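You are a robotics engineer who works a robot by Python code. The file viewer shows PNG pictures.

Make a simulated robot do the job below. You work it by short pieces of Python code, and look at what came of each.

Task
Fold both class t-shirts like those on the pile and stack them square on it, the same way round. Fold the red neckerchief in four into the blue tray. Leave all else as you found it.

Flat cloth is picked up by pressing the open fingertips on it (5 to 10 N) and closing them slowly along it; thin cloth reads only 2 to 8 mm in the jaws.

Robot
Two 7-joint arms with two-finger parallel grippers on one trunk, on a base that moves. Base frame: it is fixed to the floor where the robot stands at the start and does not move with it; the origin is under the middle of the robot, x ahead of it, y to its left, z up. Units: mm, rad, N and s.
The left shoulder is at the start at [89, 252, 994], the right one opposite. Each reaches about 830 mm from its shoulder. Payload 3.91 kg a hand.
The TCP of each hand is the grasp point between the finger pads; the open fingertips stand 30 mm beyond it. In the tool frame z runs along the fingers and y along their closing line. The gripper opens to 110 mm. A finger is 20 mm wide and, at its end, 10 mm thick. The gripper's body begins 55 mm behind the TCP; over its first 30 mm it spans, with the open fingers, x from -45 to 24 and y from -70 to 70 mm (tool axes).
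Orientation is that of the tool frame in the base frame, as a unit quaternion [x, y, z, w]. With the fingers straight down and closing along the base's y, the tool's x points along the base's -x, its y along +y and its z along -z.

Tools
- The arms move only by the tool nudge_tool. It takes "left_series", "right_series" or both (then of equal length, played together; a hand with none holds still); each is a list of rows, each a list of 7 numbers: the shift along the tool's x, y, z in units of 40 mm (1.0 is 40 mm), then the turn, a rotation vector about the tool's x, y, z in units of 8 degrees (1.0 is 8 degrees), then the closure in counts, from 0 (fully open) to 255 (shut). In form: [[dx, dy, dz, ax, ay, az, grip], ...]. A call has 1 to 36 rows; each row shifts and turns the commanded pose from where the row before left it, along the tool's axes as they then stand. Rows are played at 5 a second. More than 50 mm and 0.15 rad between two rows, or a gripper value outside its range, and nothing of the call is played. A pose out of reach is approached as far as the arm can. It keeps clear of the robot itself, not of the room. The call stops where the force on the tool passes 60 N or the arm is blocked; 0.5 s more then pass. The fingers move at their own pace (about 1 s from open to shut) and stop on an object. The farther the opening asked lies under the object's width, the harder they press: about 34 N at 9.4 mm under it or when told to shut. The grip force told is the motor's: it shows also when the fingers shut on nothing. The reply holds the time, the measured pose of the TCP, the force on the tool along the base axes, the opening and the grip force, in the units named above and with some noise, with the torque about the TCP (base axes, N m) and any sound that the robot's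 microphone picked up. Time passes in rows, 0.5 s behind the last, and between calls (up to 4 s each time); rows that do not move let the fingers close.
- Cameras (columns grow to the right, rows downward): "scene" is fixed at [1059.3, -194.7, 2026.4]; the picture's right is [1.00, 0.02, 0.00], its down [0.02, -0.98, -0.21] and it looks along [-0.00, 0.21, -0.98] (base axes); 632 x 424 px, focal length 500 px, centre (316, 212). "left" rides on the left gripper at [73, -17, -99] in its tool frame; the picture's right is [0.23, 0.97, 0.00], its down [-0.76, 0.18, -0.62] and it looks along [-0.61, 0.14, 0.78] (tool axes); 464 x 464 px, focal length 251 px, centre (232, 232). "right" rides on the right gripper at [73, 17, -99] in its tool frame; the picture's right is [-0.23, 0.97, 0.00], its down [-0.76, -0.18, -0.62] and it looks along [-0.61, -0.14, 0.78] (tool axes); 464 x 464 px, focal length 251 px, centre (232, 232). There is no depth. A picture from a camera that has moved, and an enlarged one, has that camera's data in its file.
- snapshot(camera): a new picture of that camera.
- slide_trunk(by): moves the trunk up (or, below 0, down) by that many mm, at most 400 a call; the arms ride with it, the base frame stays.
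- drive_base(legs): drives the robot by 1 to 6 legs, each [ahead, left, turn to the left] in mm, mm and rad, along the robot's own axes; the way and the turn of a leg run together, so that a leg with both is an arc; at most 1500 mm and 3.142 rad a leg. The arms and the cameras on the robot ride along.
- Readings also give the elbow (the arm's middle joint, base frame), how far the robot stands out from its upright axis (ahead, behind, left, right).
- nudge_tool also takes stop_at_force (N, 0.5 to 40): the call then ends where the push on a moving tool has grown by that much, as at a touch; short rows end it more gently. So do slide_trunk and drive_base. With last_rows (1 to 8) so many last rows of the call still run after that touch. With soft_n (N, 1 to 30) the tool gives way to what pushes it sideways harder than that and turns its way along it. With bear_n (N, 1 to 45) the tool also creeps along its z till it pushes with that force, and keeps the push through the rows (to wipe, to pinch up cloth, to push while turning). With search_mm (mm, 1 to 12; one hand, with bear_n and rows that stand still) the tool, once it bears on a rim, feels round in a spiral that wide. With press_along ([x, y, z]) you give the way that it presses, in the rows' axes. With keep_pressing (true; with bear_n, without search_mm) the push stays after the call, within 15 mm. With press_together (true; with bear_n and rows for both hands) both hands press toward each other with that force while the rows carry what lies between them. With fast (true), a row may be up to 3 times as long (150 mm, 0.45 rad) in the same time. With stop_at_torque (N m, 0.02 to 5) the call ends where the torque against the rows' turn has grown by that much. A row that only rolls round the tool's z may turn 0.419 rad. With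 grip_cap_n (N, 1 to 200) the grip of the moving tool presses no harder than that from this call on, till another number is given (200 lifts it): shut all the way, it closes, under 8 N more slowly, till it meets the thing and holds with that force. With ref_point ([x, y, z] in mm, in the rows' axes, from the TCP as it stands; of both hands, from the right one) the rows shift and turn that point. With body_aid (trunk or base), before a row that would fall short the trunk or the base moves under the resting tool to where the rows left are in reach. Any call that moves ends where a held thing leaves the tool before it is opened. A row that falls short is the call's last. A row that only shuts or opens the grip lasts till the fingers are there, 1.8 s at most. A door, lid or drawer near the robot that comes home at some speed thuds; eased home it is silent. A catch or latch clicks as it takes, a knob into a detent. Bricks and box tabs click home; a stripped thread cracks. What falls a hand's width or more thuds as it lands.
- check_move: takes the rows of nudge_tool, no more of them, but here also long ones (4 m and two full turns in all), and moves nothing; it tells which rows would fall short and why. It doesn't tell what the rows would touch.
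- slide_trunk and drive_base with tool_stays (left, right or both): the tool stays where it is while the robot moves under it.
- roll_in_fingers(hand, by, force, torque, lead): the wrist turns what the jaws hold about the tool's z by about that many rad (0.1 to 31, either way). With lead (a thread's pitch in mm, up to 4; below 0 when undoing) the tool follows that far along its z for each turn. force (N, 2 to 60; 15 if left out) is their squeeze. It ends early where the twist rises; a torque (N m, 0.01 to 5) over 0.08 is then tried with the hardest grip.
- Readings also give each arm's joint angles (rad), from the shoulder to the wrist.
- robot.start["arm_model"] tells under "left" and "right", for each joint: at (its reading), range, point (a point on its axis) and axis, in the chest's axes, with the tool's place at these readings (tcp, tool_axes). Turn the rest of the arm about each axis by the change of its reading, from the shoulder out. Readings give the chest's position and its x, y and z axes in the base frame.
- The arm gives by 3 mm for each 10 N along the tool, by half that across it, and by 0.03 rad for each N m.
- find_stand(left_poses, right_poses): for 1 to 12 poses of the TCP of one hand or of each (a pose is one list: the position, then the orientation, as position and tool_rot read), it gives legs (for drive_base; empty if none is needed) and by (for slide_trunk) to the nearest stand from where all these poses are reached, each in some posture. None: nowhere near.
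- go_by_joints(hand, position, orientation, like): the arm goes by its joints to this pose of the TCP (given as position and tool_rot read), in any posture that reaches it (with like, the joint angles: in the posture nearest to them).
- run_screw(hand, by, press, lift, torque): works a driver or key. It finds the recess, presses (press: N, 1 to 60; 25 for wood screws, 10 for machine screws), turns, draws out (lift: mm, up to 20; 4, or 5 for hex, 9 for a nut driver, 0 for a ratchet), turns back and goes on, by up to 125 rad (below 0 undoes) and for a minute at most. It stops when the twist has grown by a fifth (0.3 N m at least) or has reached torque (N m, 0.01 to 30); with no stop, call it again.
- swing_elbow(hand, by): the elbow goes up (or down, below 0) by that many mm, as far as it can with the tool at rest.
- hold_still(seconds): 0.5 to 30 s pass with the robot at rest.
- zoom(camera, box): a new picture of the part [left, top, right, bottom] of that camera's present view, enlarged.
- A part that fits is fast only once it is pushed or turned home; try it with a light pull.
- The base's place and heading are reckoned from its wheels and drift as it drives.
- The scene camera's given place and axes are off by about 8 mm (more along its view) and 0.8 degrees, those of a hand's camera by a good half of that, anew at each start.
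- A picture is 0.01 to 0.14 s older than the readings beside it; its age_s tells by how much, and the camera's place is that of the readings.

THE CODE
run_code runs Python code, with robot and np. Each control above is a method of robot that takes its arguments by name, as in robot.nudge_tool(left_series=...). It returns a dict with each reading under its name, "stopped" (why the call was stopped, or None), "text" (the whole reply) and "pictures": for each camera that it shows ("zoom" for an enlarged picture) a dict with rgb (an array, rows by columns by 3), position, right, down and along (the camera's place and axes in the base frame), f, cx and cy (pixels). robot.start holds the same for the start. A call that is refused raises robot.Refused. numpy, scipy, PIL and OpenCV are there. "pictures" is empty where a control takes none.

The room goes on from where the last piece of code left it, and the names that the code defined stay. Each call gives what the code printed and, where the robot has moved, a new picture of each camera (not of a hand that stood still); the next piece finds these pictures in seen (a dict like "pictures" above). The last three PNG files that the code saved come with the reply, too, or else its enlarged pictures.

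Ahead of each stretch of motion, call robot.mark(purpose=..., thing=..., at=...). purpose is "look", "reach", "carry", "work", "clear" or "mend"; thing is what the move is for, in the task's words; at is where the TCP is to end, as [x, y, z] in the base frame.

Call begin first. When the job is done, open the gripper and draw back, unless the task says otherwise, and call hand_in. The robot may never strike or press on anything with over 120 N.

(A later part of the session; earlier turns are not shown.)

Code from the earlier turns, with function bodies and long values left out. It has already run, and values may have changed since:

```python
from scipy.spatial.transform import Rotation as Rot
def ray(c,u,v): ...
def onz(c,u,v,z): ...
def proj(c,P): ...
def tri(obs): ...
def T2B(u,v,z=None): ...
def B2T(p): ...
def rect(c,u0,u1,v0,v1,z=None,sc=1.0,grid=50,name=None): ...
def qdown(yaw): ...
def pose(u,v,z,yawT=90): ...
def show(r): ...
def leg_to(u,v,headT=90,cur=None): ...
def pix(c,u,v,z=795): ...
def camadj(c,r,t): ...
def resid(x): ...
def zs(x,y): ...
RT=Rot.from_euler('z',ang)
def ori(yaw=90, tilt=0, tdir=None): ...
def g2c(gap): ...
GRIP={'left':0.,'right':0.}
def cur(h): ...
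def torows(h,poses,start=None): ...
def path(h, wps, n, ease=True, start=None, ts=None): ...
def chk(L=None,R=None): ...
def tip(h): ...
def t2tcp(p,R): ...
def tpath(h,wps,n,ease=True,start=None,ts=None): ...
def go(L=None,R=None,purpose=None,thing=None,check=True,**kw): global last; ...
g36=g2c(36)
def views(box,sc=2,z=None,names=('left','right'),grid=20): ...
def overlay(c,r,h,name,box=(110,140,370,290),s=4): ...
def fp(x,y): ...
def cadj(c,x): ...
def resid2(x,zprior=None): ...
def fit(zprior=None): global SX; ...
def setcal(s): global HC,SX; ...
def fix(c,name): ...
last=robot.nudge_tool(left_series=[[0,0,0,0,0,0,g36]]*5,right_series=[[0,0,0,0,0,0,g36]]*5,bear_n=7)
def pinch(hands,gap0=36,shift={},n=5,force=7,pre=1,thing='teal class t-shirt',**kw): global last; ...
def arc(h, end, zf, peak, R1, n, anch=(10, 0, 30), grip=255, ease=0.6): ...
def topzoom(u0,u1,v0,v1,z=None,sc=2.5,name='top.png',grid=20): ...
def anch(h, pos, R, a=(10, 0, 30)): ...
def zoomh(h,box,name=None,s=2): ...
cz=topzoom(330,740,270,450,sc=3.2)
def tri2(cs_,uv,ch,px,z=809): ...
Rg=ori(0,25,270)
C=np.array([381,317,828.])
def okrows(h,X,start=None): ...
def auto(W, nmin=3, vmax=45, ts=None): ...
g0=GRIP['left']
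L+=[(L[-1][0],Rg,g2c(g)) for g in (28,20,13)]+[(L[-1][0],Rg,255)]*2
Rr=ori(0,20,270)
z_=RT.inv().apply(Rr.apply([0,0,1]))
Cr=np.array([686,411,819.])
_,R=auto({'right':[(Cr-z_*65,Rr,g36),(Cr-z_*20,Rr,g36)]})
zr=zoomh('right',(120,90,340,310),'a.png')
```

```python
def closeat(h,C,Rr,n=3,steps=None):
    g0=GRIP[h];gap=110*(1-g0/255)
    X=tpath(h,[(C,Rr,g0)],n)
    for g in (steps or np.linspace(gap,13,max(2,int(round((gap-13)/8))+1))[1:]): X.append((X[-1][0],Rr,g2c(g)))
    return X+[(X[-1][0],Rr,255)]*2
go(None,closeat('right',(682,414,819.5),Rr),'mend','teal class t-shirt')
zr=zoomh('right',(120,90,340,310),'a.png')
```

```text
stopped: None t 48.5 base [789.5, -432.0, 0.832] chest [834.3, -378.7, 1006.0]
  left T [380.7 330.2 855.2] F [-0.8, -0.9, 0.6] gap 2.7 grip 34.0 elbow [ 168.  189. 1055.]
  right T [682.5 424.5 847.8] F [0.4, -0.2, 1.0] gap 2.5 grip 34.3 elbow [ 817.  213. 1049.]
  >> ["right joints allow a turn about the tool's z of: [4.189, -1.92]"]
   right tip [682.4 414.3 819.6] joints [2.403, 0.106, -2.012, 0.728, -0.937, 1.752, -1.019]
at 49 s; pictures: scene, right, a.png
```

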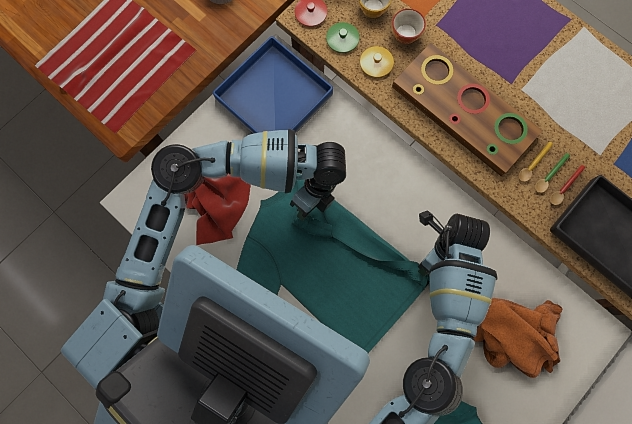

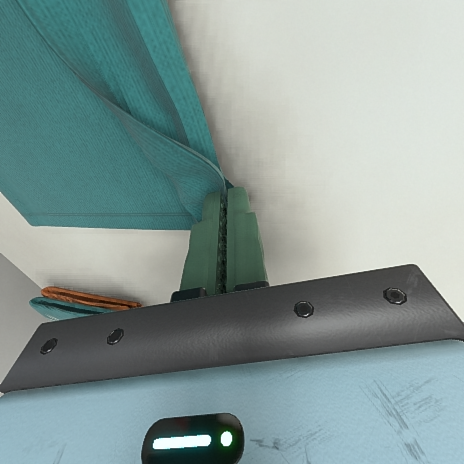

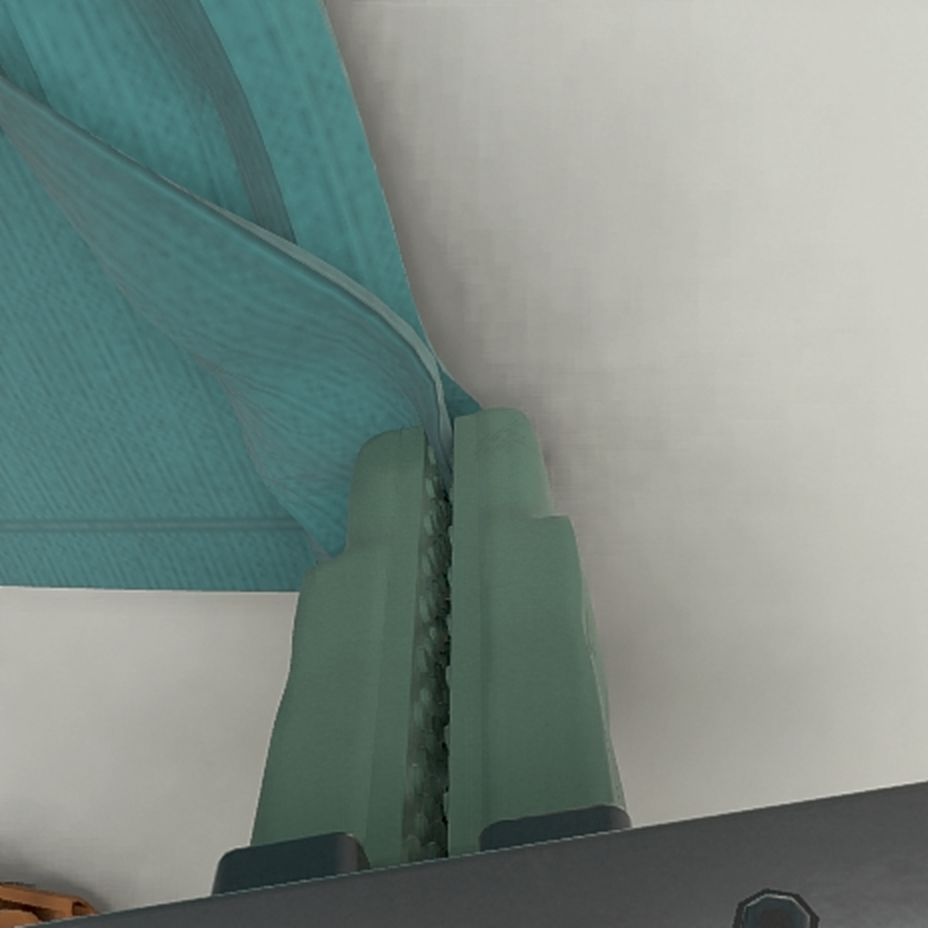

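```python
V0=ori(0,0)
L=tpath('left',[((384,385,905),ori(0,12,270),255),((388,457,922),V0,255)],9)
R=tpath('right',[((696,424,842),ori(0,10,270),255),((703,436,848),V0,255)],9)
go(L,R,'mend','teal class t-shirt')
c=topzoom(240,760,150,500,sc=2.4)
```

```text
stopped: None t 50.9 base [789.5, -432.0, 0.832] chest [834.3, -378.6, 1005.9]
  left T [388.  457.3 952.4] F [-0.2, -0.3, 0.2] gap 2.7 grip 33.9 elbow [ 228.  197. 1101.]
  right T [702.5 435.5 878.1] F [-0.3, -0.1, 0.7] gap 2.5 grip 34.0 elbow [ 886.  190. 1100.]
  >> ["left joints allow a turn about the tool's z of: [2.094, -4.014]", "right joints allow a turn about the tool's z of: [4.014, -2.094]"]
   left tip [388.1 457.3 922.4] joints [2.553, 0.319, -1.791, 0.972, 1.908, -1.672, -0.93]
   right tip [702.5 435.5 848.1] joints [2.573, 0.314, -2.023, 1.168, -1.11, 1.424, -0.846]
at 51 s; pictures: scene, right, left, top.png
```

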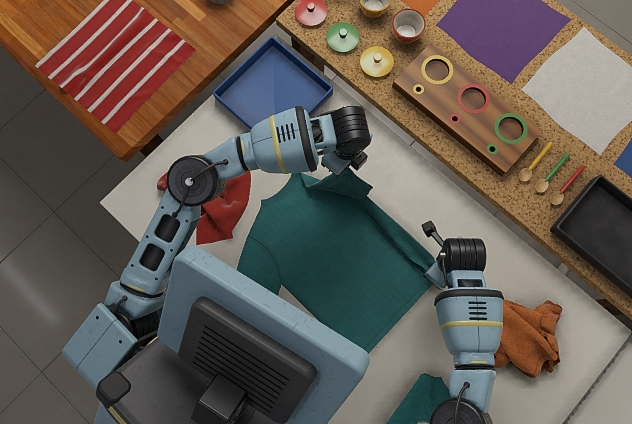

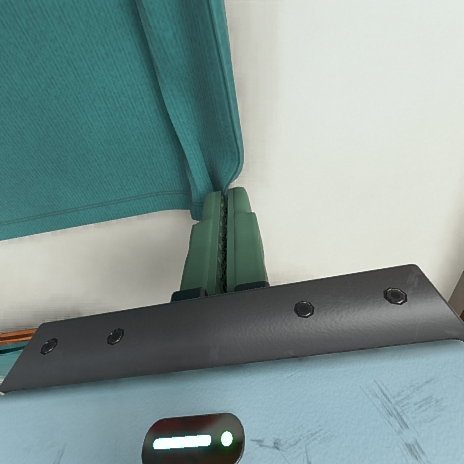

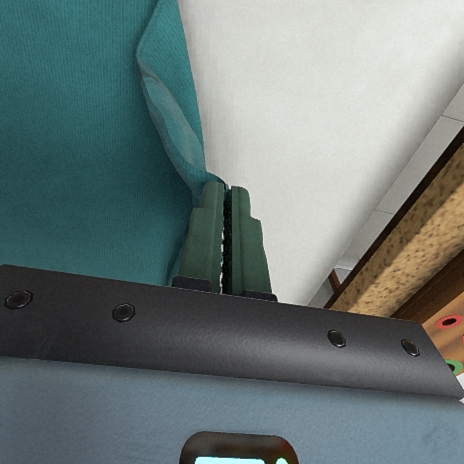

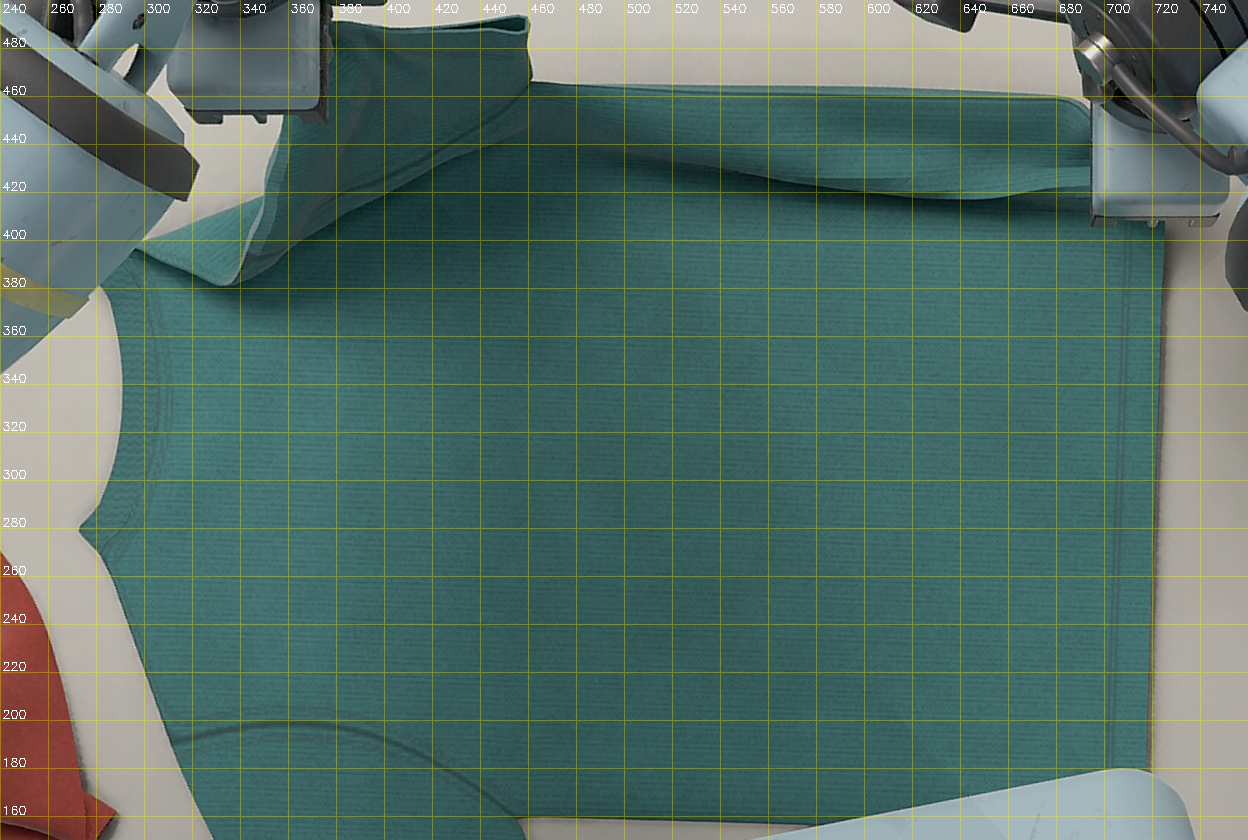

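```python
L=tpath('left',[((400,543,866),ori(0,17,90),255)],7)
R=tpath('right',[((706,446,838),V0,255)],7)
go(L,R,'mend','teal class t-shirt')
c=topzoom(240,760,150,600,sc=2.2)
```

```text
stopped: None t 53.1 base [789.5, -432.0, 0.832] chest [834.5, -378.5, 1006.2]
  left T [400.7 534.2 894. ] F [0.5, 0.6, -0.3] gap 2.7 grip 33.4 elbow [ 248.  210. 1067.]
  right T [705.7 446.6 867.4] F [0.2, 0.0, 0.8] gap 2.5 grip 34.5 elbow [ 880.  194. 1090.]
  >> ["left joints allow a turn about the tool's z of: [1.92, -4.014]", "right joints allow a turn about the tool's z of: [4.014, -2.094]"]
   left tip [400.7 543.  865.3] joints [2.447, 0.257, -1.838, 0.888, 1.707, -1.325, -0.939]
   right tip [705.7 446.6 837.4] joints [2.539, 0.295, -2.025, 1.107, -1.119, 1.422, -0.883]
at 53 s; pictures: scene, right, left, top.png
```

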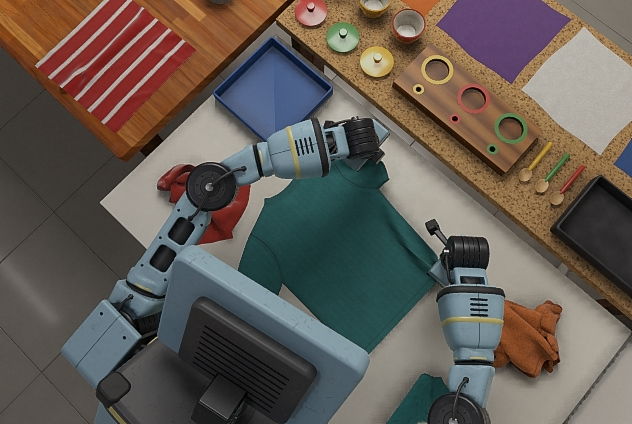

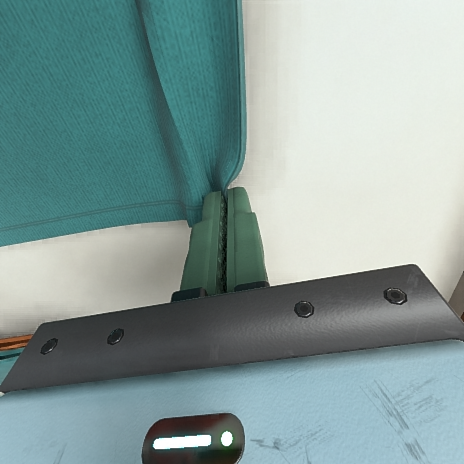

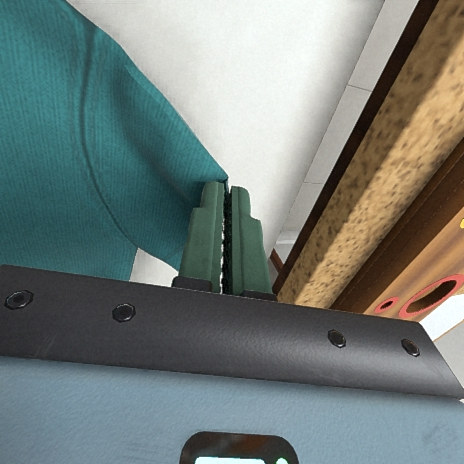

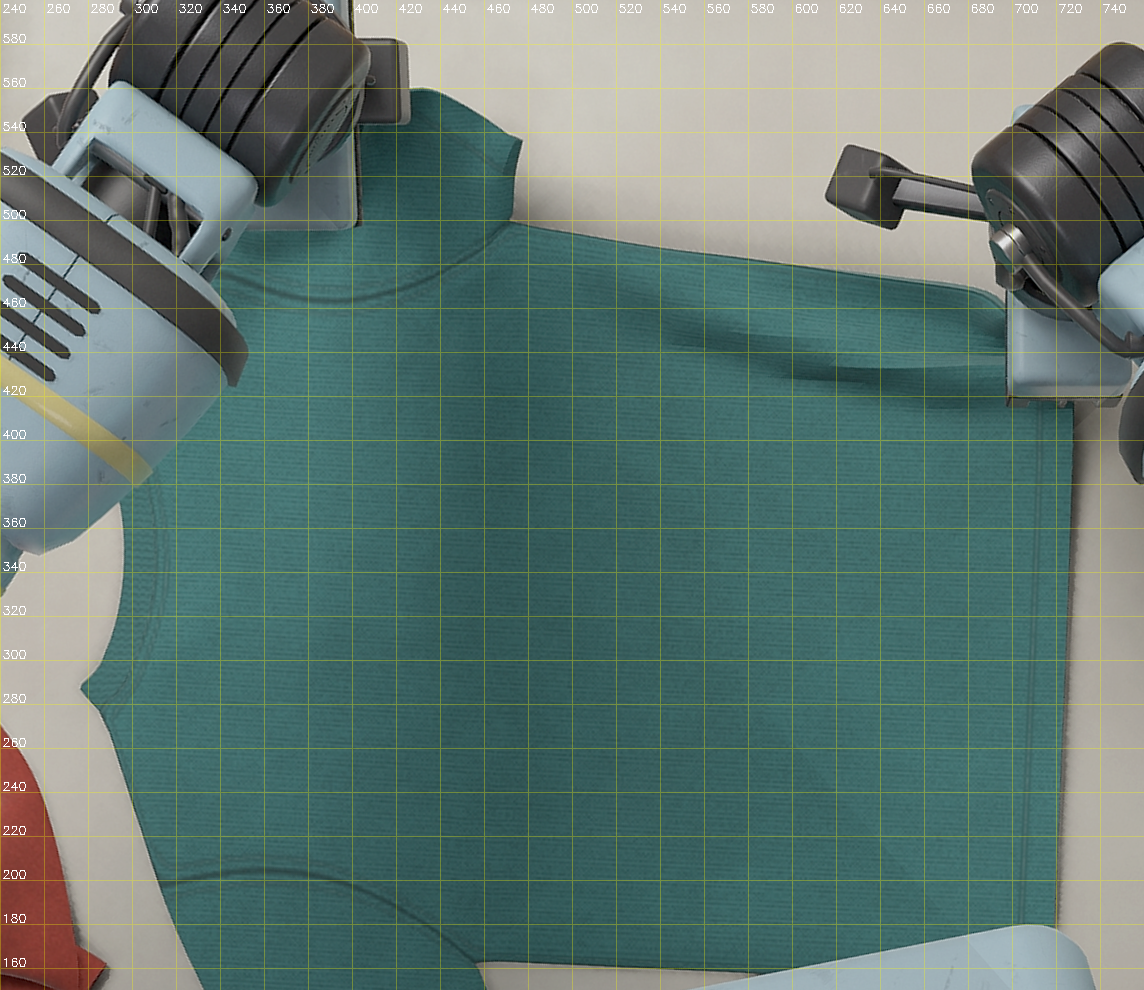

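```python
def frame(u0,v0,deg):
    a=np.radians(deg);c_,s_=np.cos(a),np.sin(a)
    return lambda s,t,h=0:np.array([u0+s*c_-t*s_,v0+s*s_+t*c_,807+h])
F=frame(279,340,-2.9)
def o(t): return ori(-3,t,87)
ts=[0.24,0.44,0.72,1.0]
L=tpath('left',[(F(110,155,92),o(12),255),(F(108,95,128),o(14),255),(F(107,22,78),o(26),255),(F(108,-46,15),o(35),255)],20,ts=ts)
R=tpath('right',[(F(436,108,44),o(4),255),(F(436,90,53),o(12),255),(F(436,64,33),o(26),255),(F(436,43,14),o(35),255)],20,ts=ts)
go(L,R,'work','teal class t-shirt')
c=topzoom(240,760,150,480,sc=2.4)
```

```text
stopped: None t 57.7 base [789.5, -432.0, 0.832] chest [834.3, -378.7, 1006.1]
  left T [383.8 270.7 847.6] F [1.0, 1.1, -0.3] gap 2.7 grip 33.9 elbow [  78.  125. 1069.]
  right T [715.3 343.2 845.7] F [0.2, 0.1, 0.8] gap 2.4 grip 33.9 elbow [ 991.  144. 1090.]
  >> ["left joints allow a turn about the tool's z of: [3.142, -3.142]", "right joints allow a turn about the tool's z of: [3.142, -3.142]"]
   left tip [384.9 287.8 822.9] joints [2.55, 0.827, -1.911, 2.414, 1.051, -1.339, 0.068]
   right tip [716.3 360.4 821.1] joints [2.592, 0.66, -1.998, 2.124, -2.04, 1.232, 0.058]
at 58 s; pictures: scene, right, left, top.png
```

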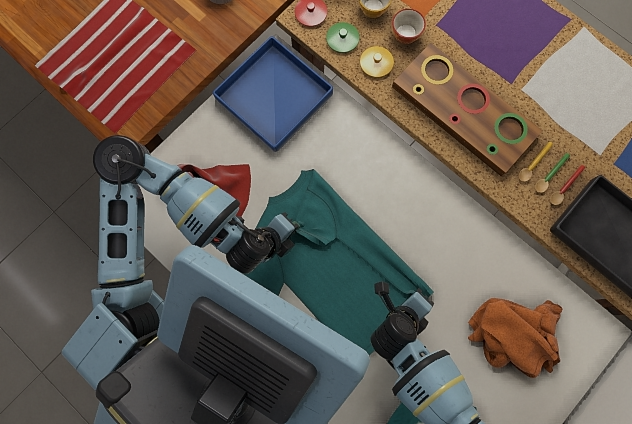

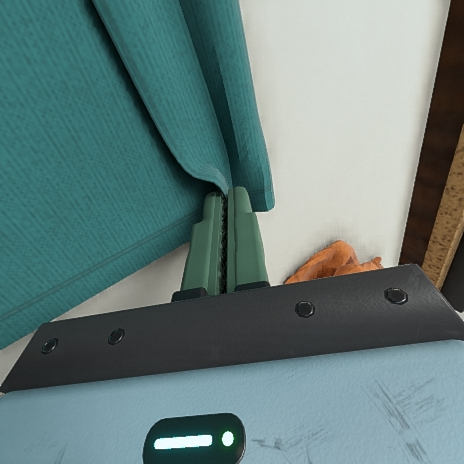

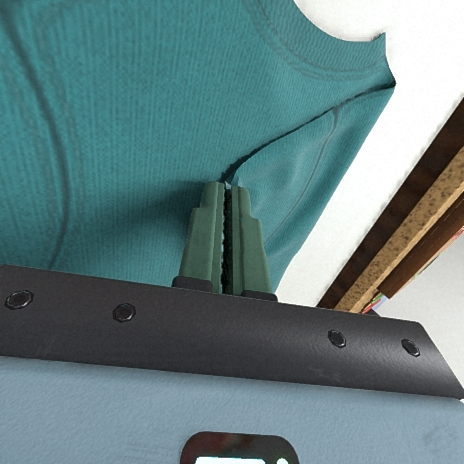

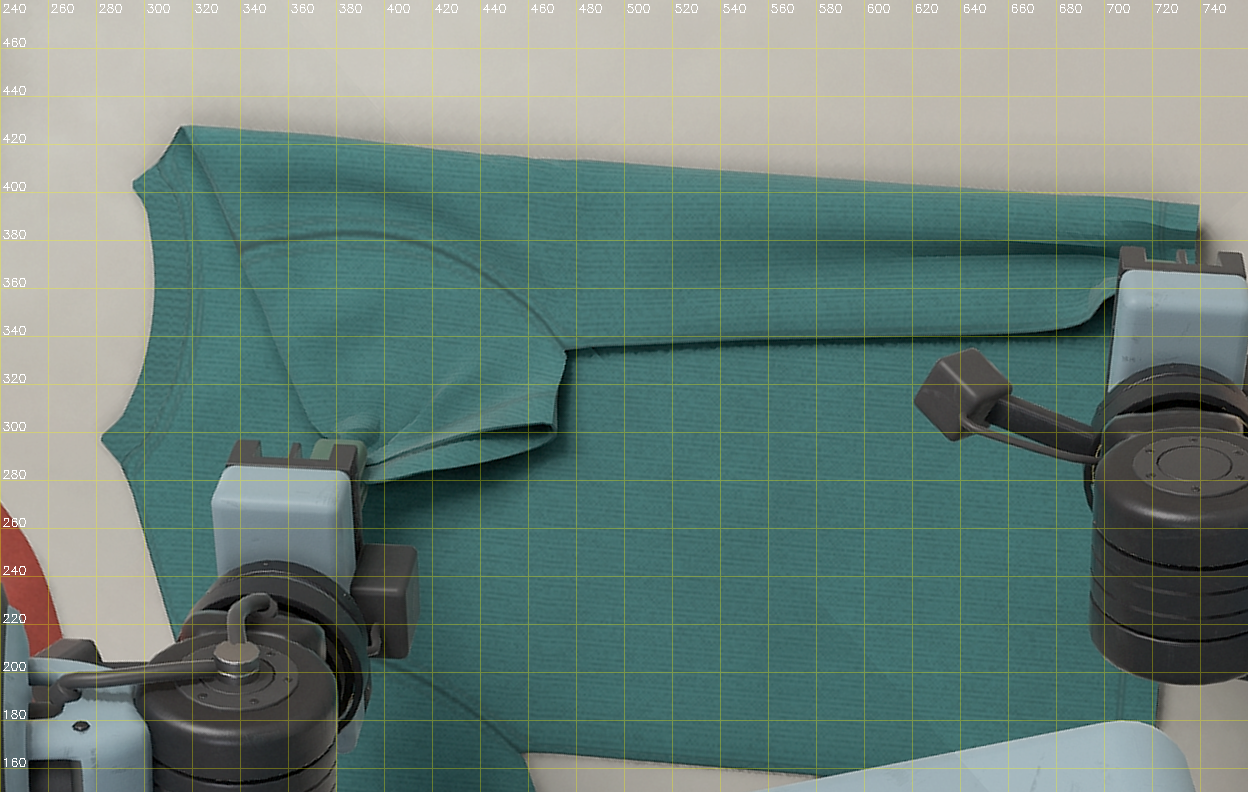

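```python
pl,RL=tip('left');pr,RR=tip('right');g16=g2c(17)
def P_(p,R,g): return (t2tcp(p,R),R,g)
L=[P_(pl+[0,-2,0],RL,255),P_(pl+[0,-4,0],RL,255),P_(pl+[0,-5,0],RL,255),P_(pl+[0,-6,1],RL,g16),P_(pl+[0,-9,4],RL,g16)]
R=[P_(pr+[0,-5,0],RR,255),P_(pr+[0,-12,0],RR,255),P_(pr+[-1,-17,0],RR,255),P_(pr+[-1,-19,1],RR,g16),P_(pr+[-1,-23,4],RR,g16)]
GRIP.update(left=g16,right=g16)
L+=tpath('left',[(pl+[0,-32,26],o(30),g16),(pl+[-10,-85,95],ori(-5,0),g2c(26))],8,start=(pl+[0,-9,4],RL))
R+=tpath('right',[(pr+[0,-48,26],o(30),g16),(pr+[-10,-150,95],ori(-5,0),g2c(26))],8,start=(pr+[-1,-23,4],RR))
go(L,R,'clear','teal class t-shirt')
c=topzoom(240,760,150,480,sc=2.4)
```

```text
stopped: None t 61.1 base [789.5, -432.0, 0.832] chest [834.5, -378.7, 1005.9]
  left T [375.1 202.6 947.6] F [0.0, 0.1, 0.3] gap 25.8 grip 0.1 elbow [  81.  116. 1103.]
  right T [706.8 210.4 946. ] F [0.1, -0.2, 0.5] gap 26.5 grip 0.0 elbow [1003.  125. 1110.]
  >> ["left joints allow a turn about the tool's z of: [2.793, -3.316]", "right joints allow a turn about the tool's z of: [3.142, -2.967]"]
   left tip [375.1 202.6 917.6] joints [2.655, 0.819, -1.6, 2.168, 1.998, -1.646, -0.288]
   right tip [706.7 210.4 916. ] joints [2.646, 0.716, -1.611, 2.103, -1.154, 1.611, -0.106]
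at 61 s; pictures: scene, right, left, top.png
```

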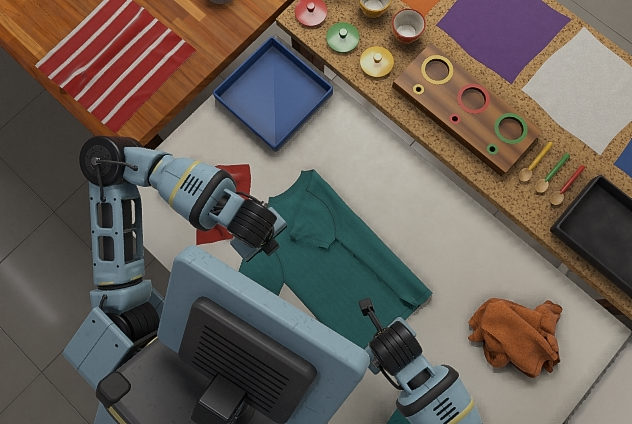

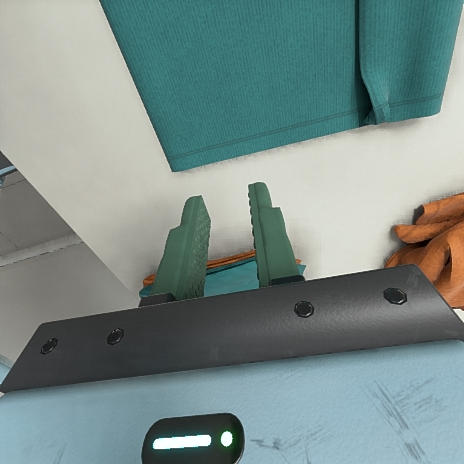

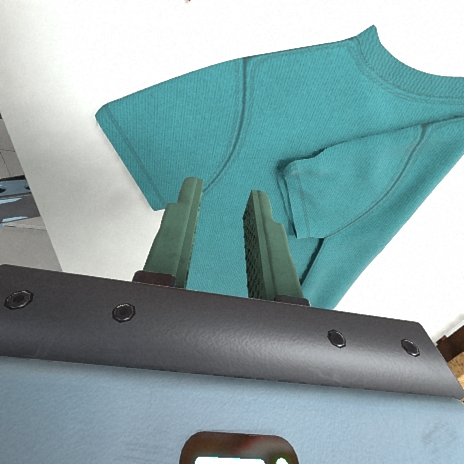

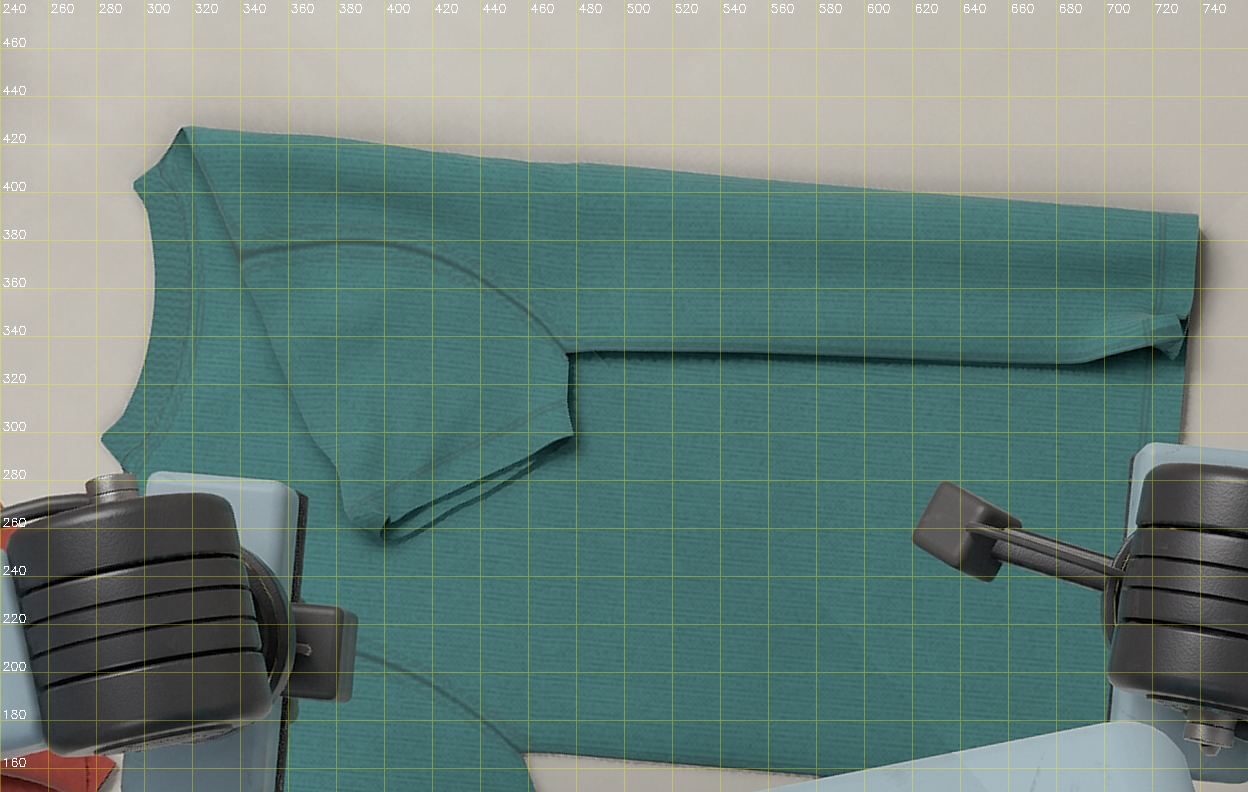

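```python
views({'left':(260,500,40,300),'right':(560,800,100,410)},sc=3,z=809)
AM=robot.start['arm_model']
def fk(h,q):
    m=AM[h];pts=np.array(m['point'],float);ax=np.array(m['axis'],float);tcp=np.array(m['tcp'],float);Rm=np.array(m['tool_axes'],float).T
    R=Rot.identity();t=np.zeros(3);P=[]
    for i in range(7):
        p=R.apply(pts[i])+t;a=R.apply(ax[i]);a/=np.linalg.norm(a);P.append(p)
        r=Rot.from_rotvec(a*(q[i]-m['at'][i]));R=r*R;t=r.apply(t-p)+p
    return np.array(P),R.apply(tcp)+t,R*Rot.from_matrix(Rm)
def chest(r): return np.array(r['chest position']),np.array(r['chest axes']).T
cp,cR=chest(last)
for h in('left','right'):
    P,t,R=fk(h,last[h+'_joint angles']);print(h,np.round([B2T(cp+cR@p) for p in P]).tolist(),B2T(cp+cR@t),B2T(last[h+'_position']),np.linalg.norm(P[5]-P[1]))
for j4 in(0.035,0.5,2.0,2.513):
    q=np.array(last['left_joint angles']);q[3]=j4;P,_,_=fk('left',q);print(j4,np.linalg.norm(P[5]-P[1]))
print(chk(L=[(t2tcp((377,95,807),ori(-5,0)),ori(-5,0),0)],R=[(t2tcp((708,155,807),ori(-5,0)),ori(-5,0),0)])['text'])
```

```text
left [[371.0, -112.0, 994.0], [301.0, -111.0, 994.0], [229.0, -49.0, 1024.0], [81.0, 115.0, 1103.0], [171.0, 161.0, 1123.0], [375.0, 202.0, 1138.0], [375.0, 202.0, 1083.0]] [375.02639752 202.33071787 948.23832705] [375.11966715 202.5705366  947.6       ] 353.16350519572006
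right [[735.0, -116.0, 994.0], [805.0, -117.0, 994.0], [871.0, -50.0, 1027.0], [1004.0, 125.0, 1110.0], [913.0, 171.0, 1127.0], [708.0, 211.0, 1137.0], [708.0, 211.0, 1081.0]] [707.06055578 211.18032961 946.48658011] [706.8481594  210.39980417 946.        ] 370.4440773519933
0.035 640.9535341931875
0.5 634.9862655409441
2.0 396.8842646237235
2.513 256.0926590507908
left hand would fall short: row 1 (row 1: joint 4 at its end (1 is at the shoulder); short by 43.0 mm and 0.0 rad; the last pose is in reach with the trunk moved by 150.0 mm; with body_aid the robot looks for a place from which the rows are in reach)
at 61 s; pictures: scene, left_r.png, right_r.png
```

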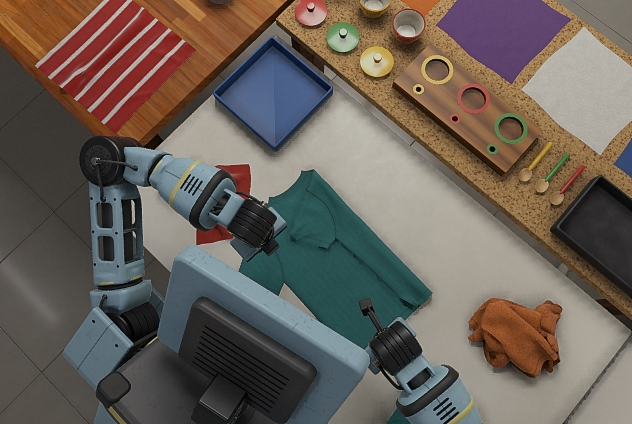

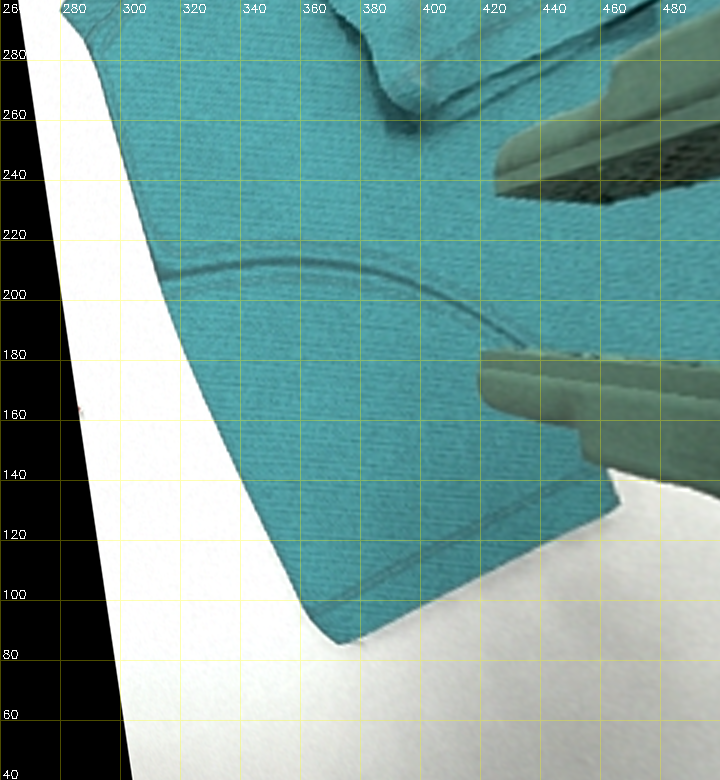

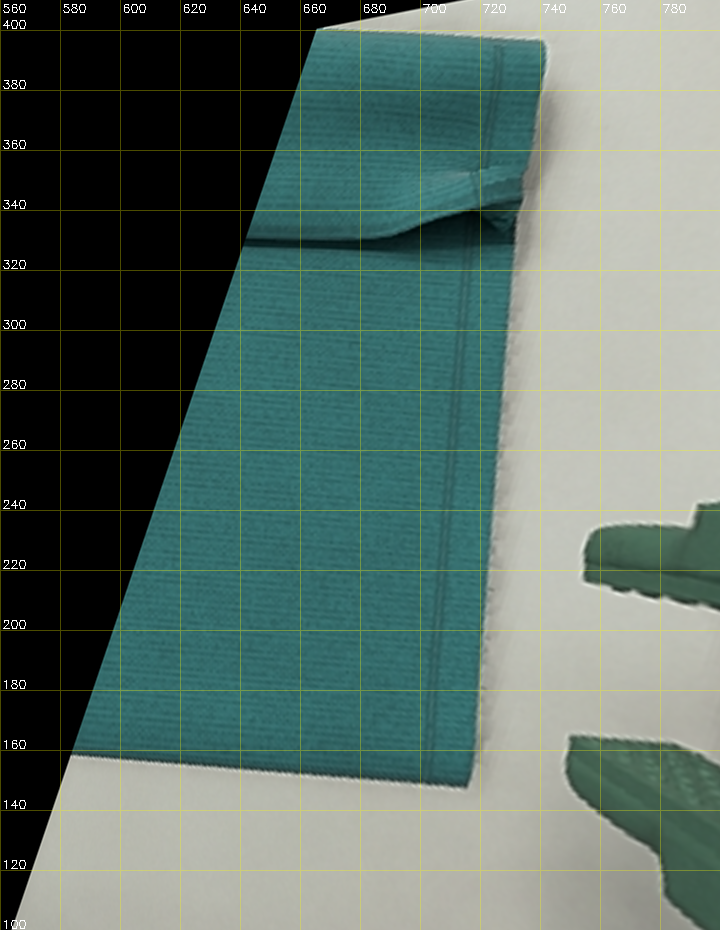

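```python
robot.mark(purpose='reach',thing='teal class t-shirt',at=[float(x) for x in T2B(378,150,947)])
last=robot.drive_base(legs=[[-52,0,0]]);show(last);print([l for l in last['text'].split('\n')][-2:])
g26=g2c(26);Rn=ori(-5,0)
L,R=auto({'left':[((378,92,828),Rn,g26)],'right':[((705,154,828),Rn,g26)]},nmin=6)
go(L,R)
views({'left':(320,460,40,180),'right':(640,780,100,240)},sc=4.5,z=809,grid=10)
```

```text
stopped: None t 62.5 base [752.7, -469.9, 0.828] chest [799.4, -416.8, 1005.9]
  left T [374.1 150.8 947.7] F [-0.1, 0.1, 0.3] gap 25.8 grip 0.0 elbow [  81.   63. 1103.]
  right T [706.1 158.9 945.8] F [0.4, 0.3, 0.9] gap 26.5 grip 0.1 elbow [1003.   73. 1110.]
['chest position: [799.4, -416.8, 1005.9]', 'chest axes: [[0.5442, 0.5975, -0.5889], [-0.7393, 0.6734, 0.0], [0.3966, 0.4354, 0.8082]]']
stopped: None t 64.1 base [752.5, -470.1, 0.828] chest [799.1, -417.2, 1005.7]
  left T [378.3  91.6 858.1] F [-0.2, -0.1, 0.2] gap 25.8 grip 0.2 elbow [  71.   68. 1069.]
  right T [704.9 153.2 857.8] F [0.3, -0.4, 0.6] gap 26.5 grip 0.1 elbow [1007.   85. 1070.]
  >> ["left joints allow a turn about the tool's z of: [2.967, -3.142]", "right joints allow a turn about the tool's z of: [3.142, -2.967]"]
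   left tip [378.2  91.6 828.1] joints [2.534, 0.853, -1.703, 2.457, 1.801, -1.482, -0.07]
   right tip [704.7 153.2 827.8] joints [2.506, 0.728, -1.726, 2.211, -1.358, 1.471, -0.04]
at 64 s; pictures: scene, right, left, left_r.png, right_r.png
```

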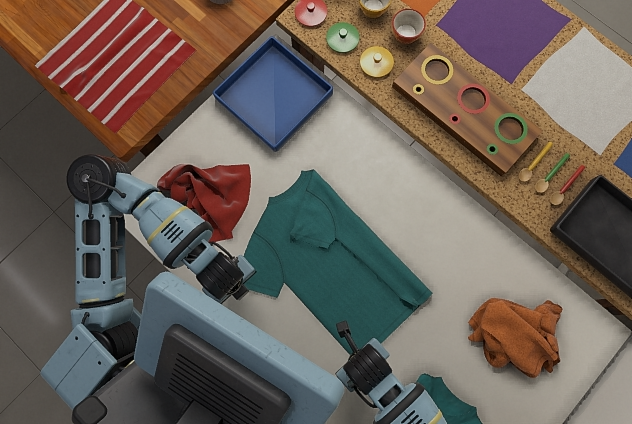

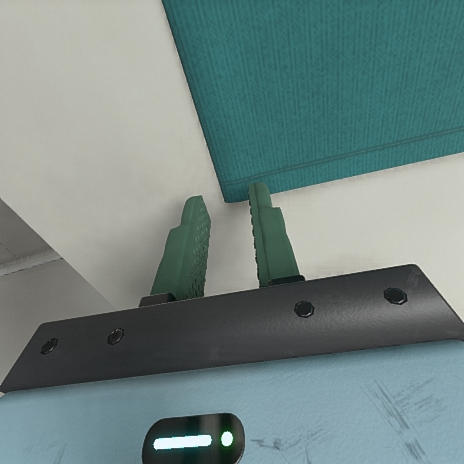

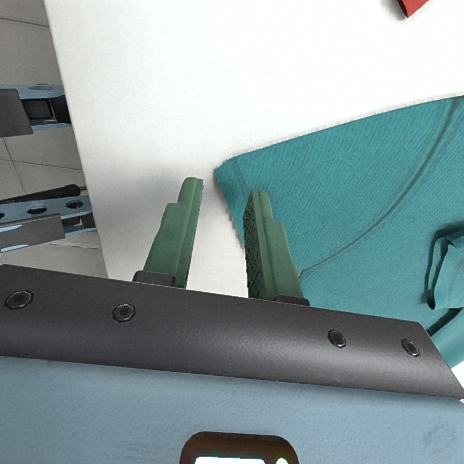

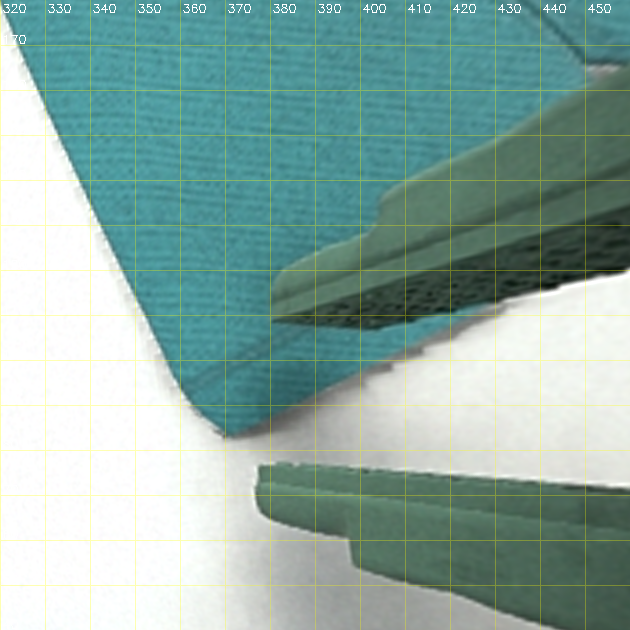

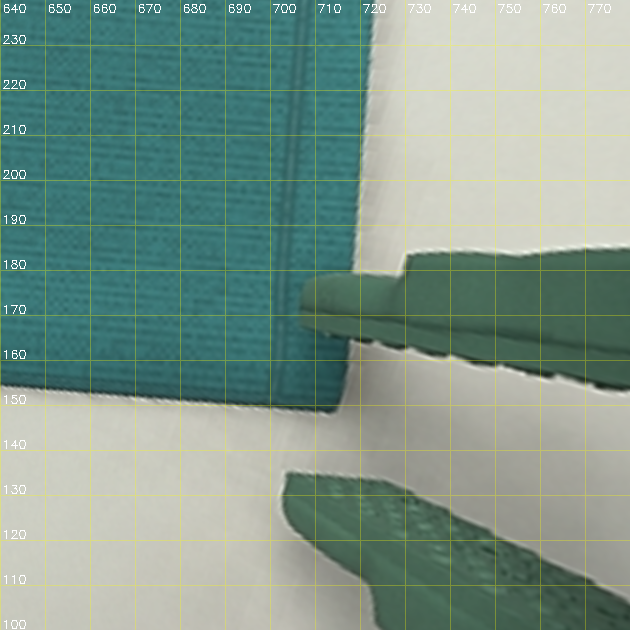

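```python
L,R=auto({'left':[((375,91.5,810),Rn,g26)],'right':[((703,156,811),Rn,g26)]},nmin=3)
go(L,R,'reach','teal class t-shirt')
pinch(['left','right'],gap0=26,n=4,shift={'left':10,'right':10},pre=3,force=6)
zl=zoomh('left',(140,110,320,290),'a.png');zr=zoomh('right',(140,110,320,290),'b.png')
```

```text
stopped: None t 65.2 base [752.5, -470.1, 0.828] chest [799.1, -417.2, 1005.7]
  left T [374.9  92.1 839.3] F [0.0, -0.1, 0.2] gap 25.8 grip 0.1 elbow [  69.   68. 1057.]
  right T [703.6 156.5 841.1] F [0.3, -0.3, 0.9] gap 26.5 grip 0.0 elbow [1002.   91. 1062.]
  >> ["left joints allow a turn about the tool's z of: [2.967, -3.142]", "right joints allow a turn about the tool's z of: [3.142, -2.967]"]
   left tip [374.9  92.1 809.3] joints [2.491, 0.866, -1.733, 2.47, 1.735, -1.464, -0.068]
   right tip [703.8 156.5 811.1] joints [2.475, 0.712, -1.749, 2.203, -1.401, 1.459, -0.031]
stopped: None t 67.0 base [752.5, -470.1, 0.828] chest [798.5, -417.6, 1005.7]
  left T [375.6 100.7 833.6] F [-1.1, -1.1, 7.1] gap 1.5 grip 33.9 elbow [  69.   71. 1053.]
  right T [703.8 165.5 835.8] F [-0.9, -0.1, 4.5] gap 0.0 grip 26.7 elbow [1000.   93. 1058.]
   left tip [375.6 100.9 803.6]
   right tip [704.2 165.5 805.8]
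at 67 s; pictures: scene, right, left, a.png, b.png
```

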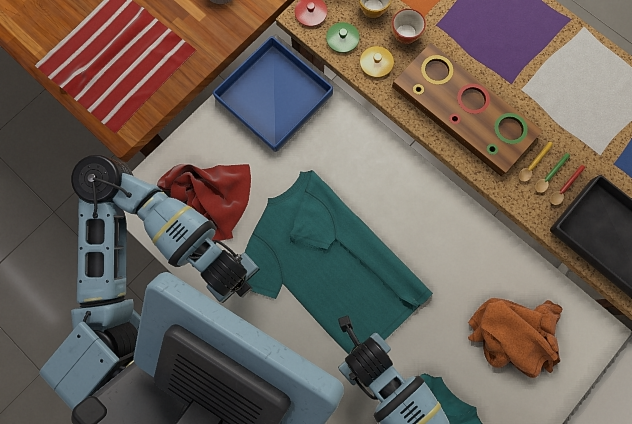

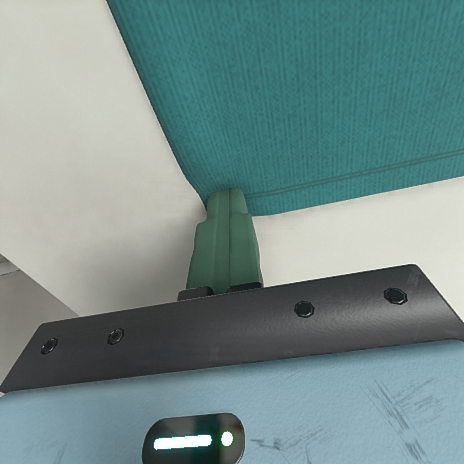

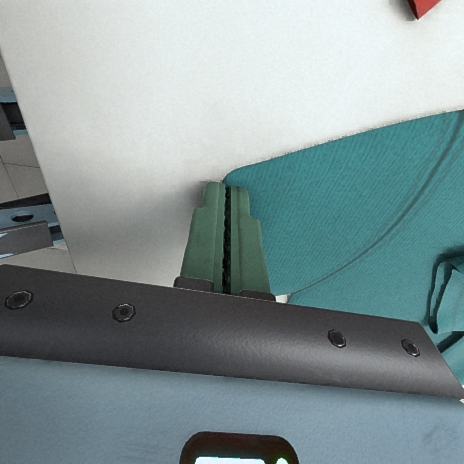

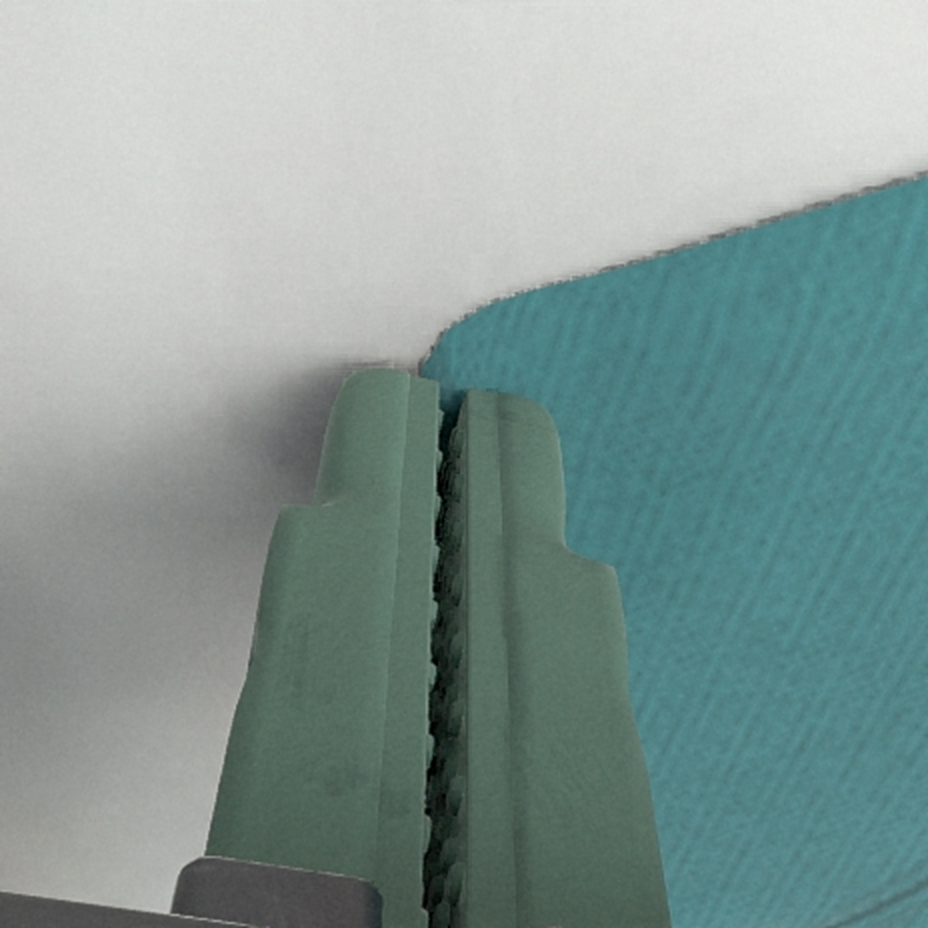

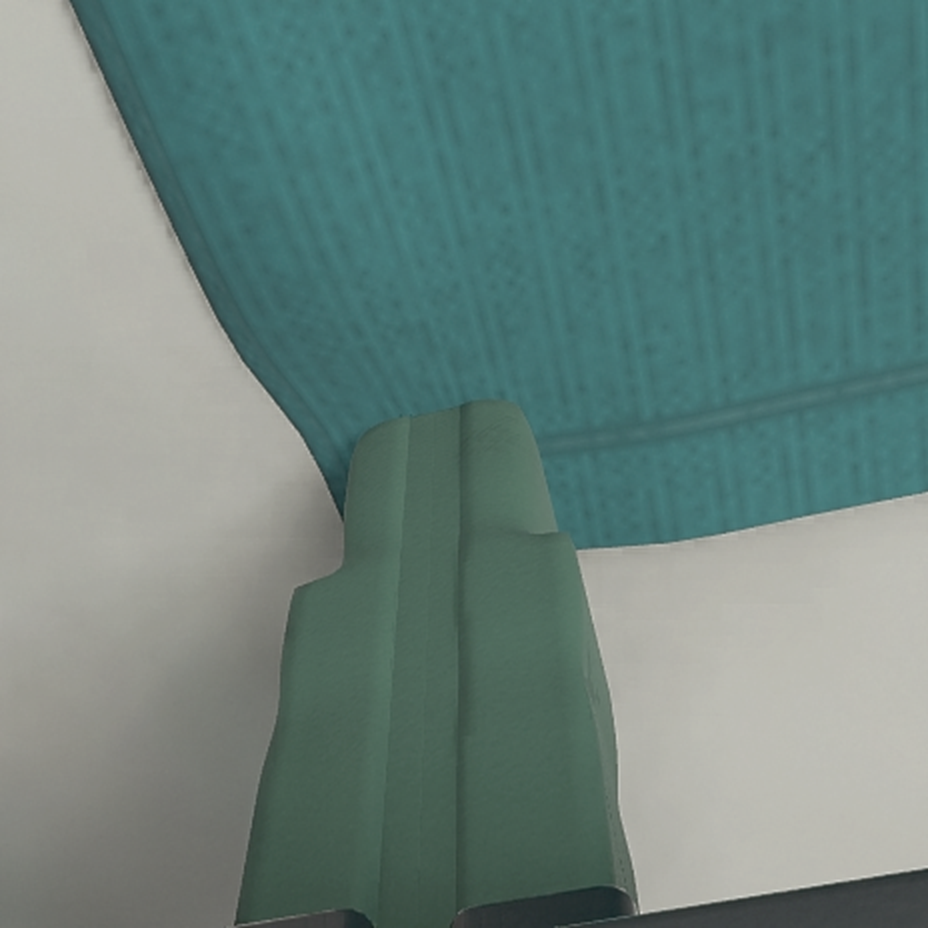

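```python
g34=g2c(34)
R=[P_((704,166,813),Rn,255),P_((704,170,816),Rn,g34),P_((704,174,816),Rn,g34),P_((704,174,811),Rn,g34)]
go(None,R,'mend','teal class t-shirt')
pinch(['right'],gap0=34,n=5,shift={'right':8},pre=3,force=7)
zr=zoomh('right',(140,110,320,290),'b.png')
```

```text
stopped: None t 68.1 base [752.5, -470.1, 0.828] chest [798.8, -417.5, 1005.7]
  left T [375.7 100.9 833.6] F [-1.0, -1.1, 6.2] gap 1.5 grip 34.3 elbow [  70.   71. 1053.]
  right T [704.2 174.3 839.6] F [0.7, -0.2, 0.8] gap 34.0 grip 0.2 elbow [1001.   93. 1057.]
  >> ["right joints allow a turn about the tool's z of: [3.142, -2.793]"]
   right tip [704.1 174.3 809.6] joints [2.456, 0.707, -1.742, 2.143, -1.412, 1.463, -0.087]
stopped: None t 70.1 base [752.5, -470.1, 0.828] chest [798.4, -417.8, 1005.7]
  left T [375.6 100.8 833.6] F [-0.7, -0.8, 6.6] gap 1.5 grip 33.6 elbow [  70.   71. 1053.]
  right T [705.  182.4 836.2] F [-1.1, -1.2, 7.0] gap 5.5 grip 5.6 elbow [1001.   94. 1054.]
   right tip [704.8 182.5 806.2]
at 70 s; pictures: scene, right, b.png
```

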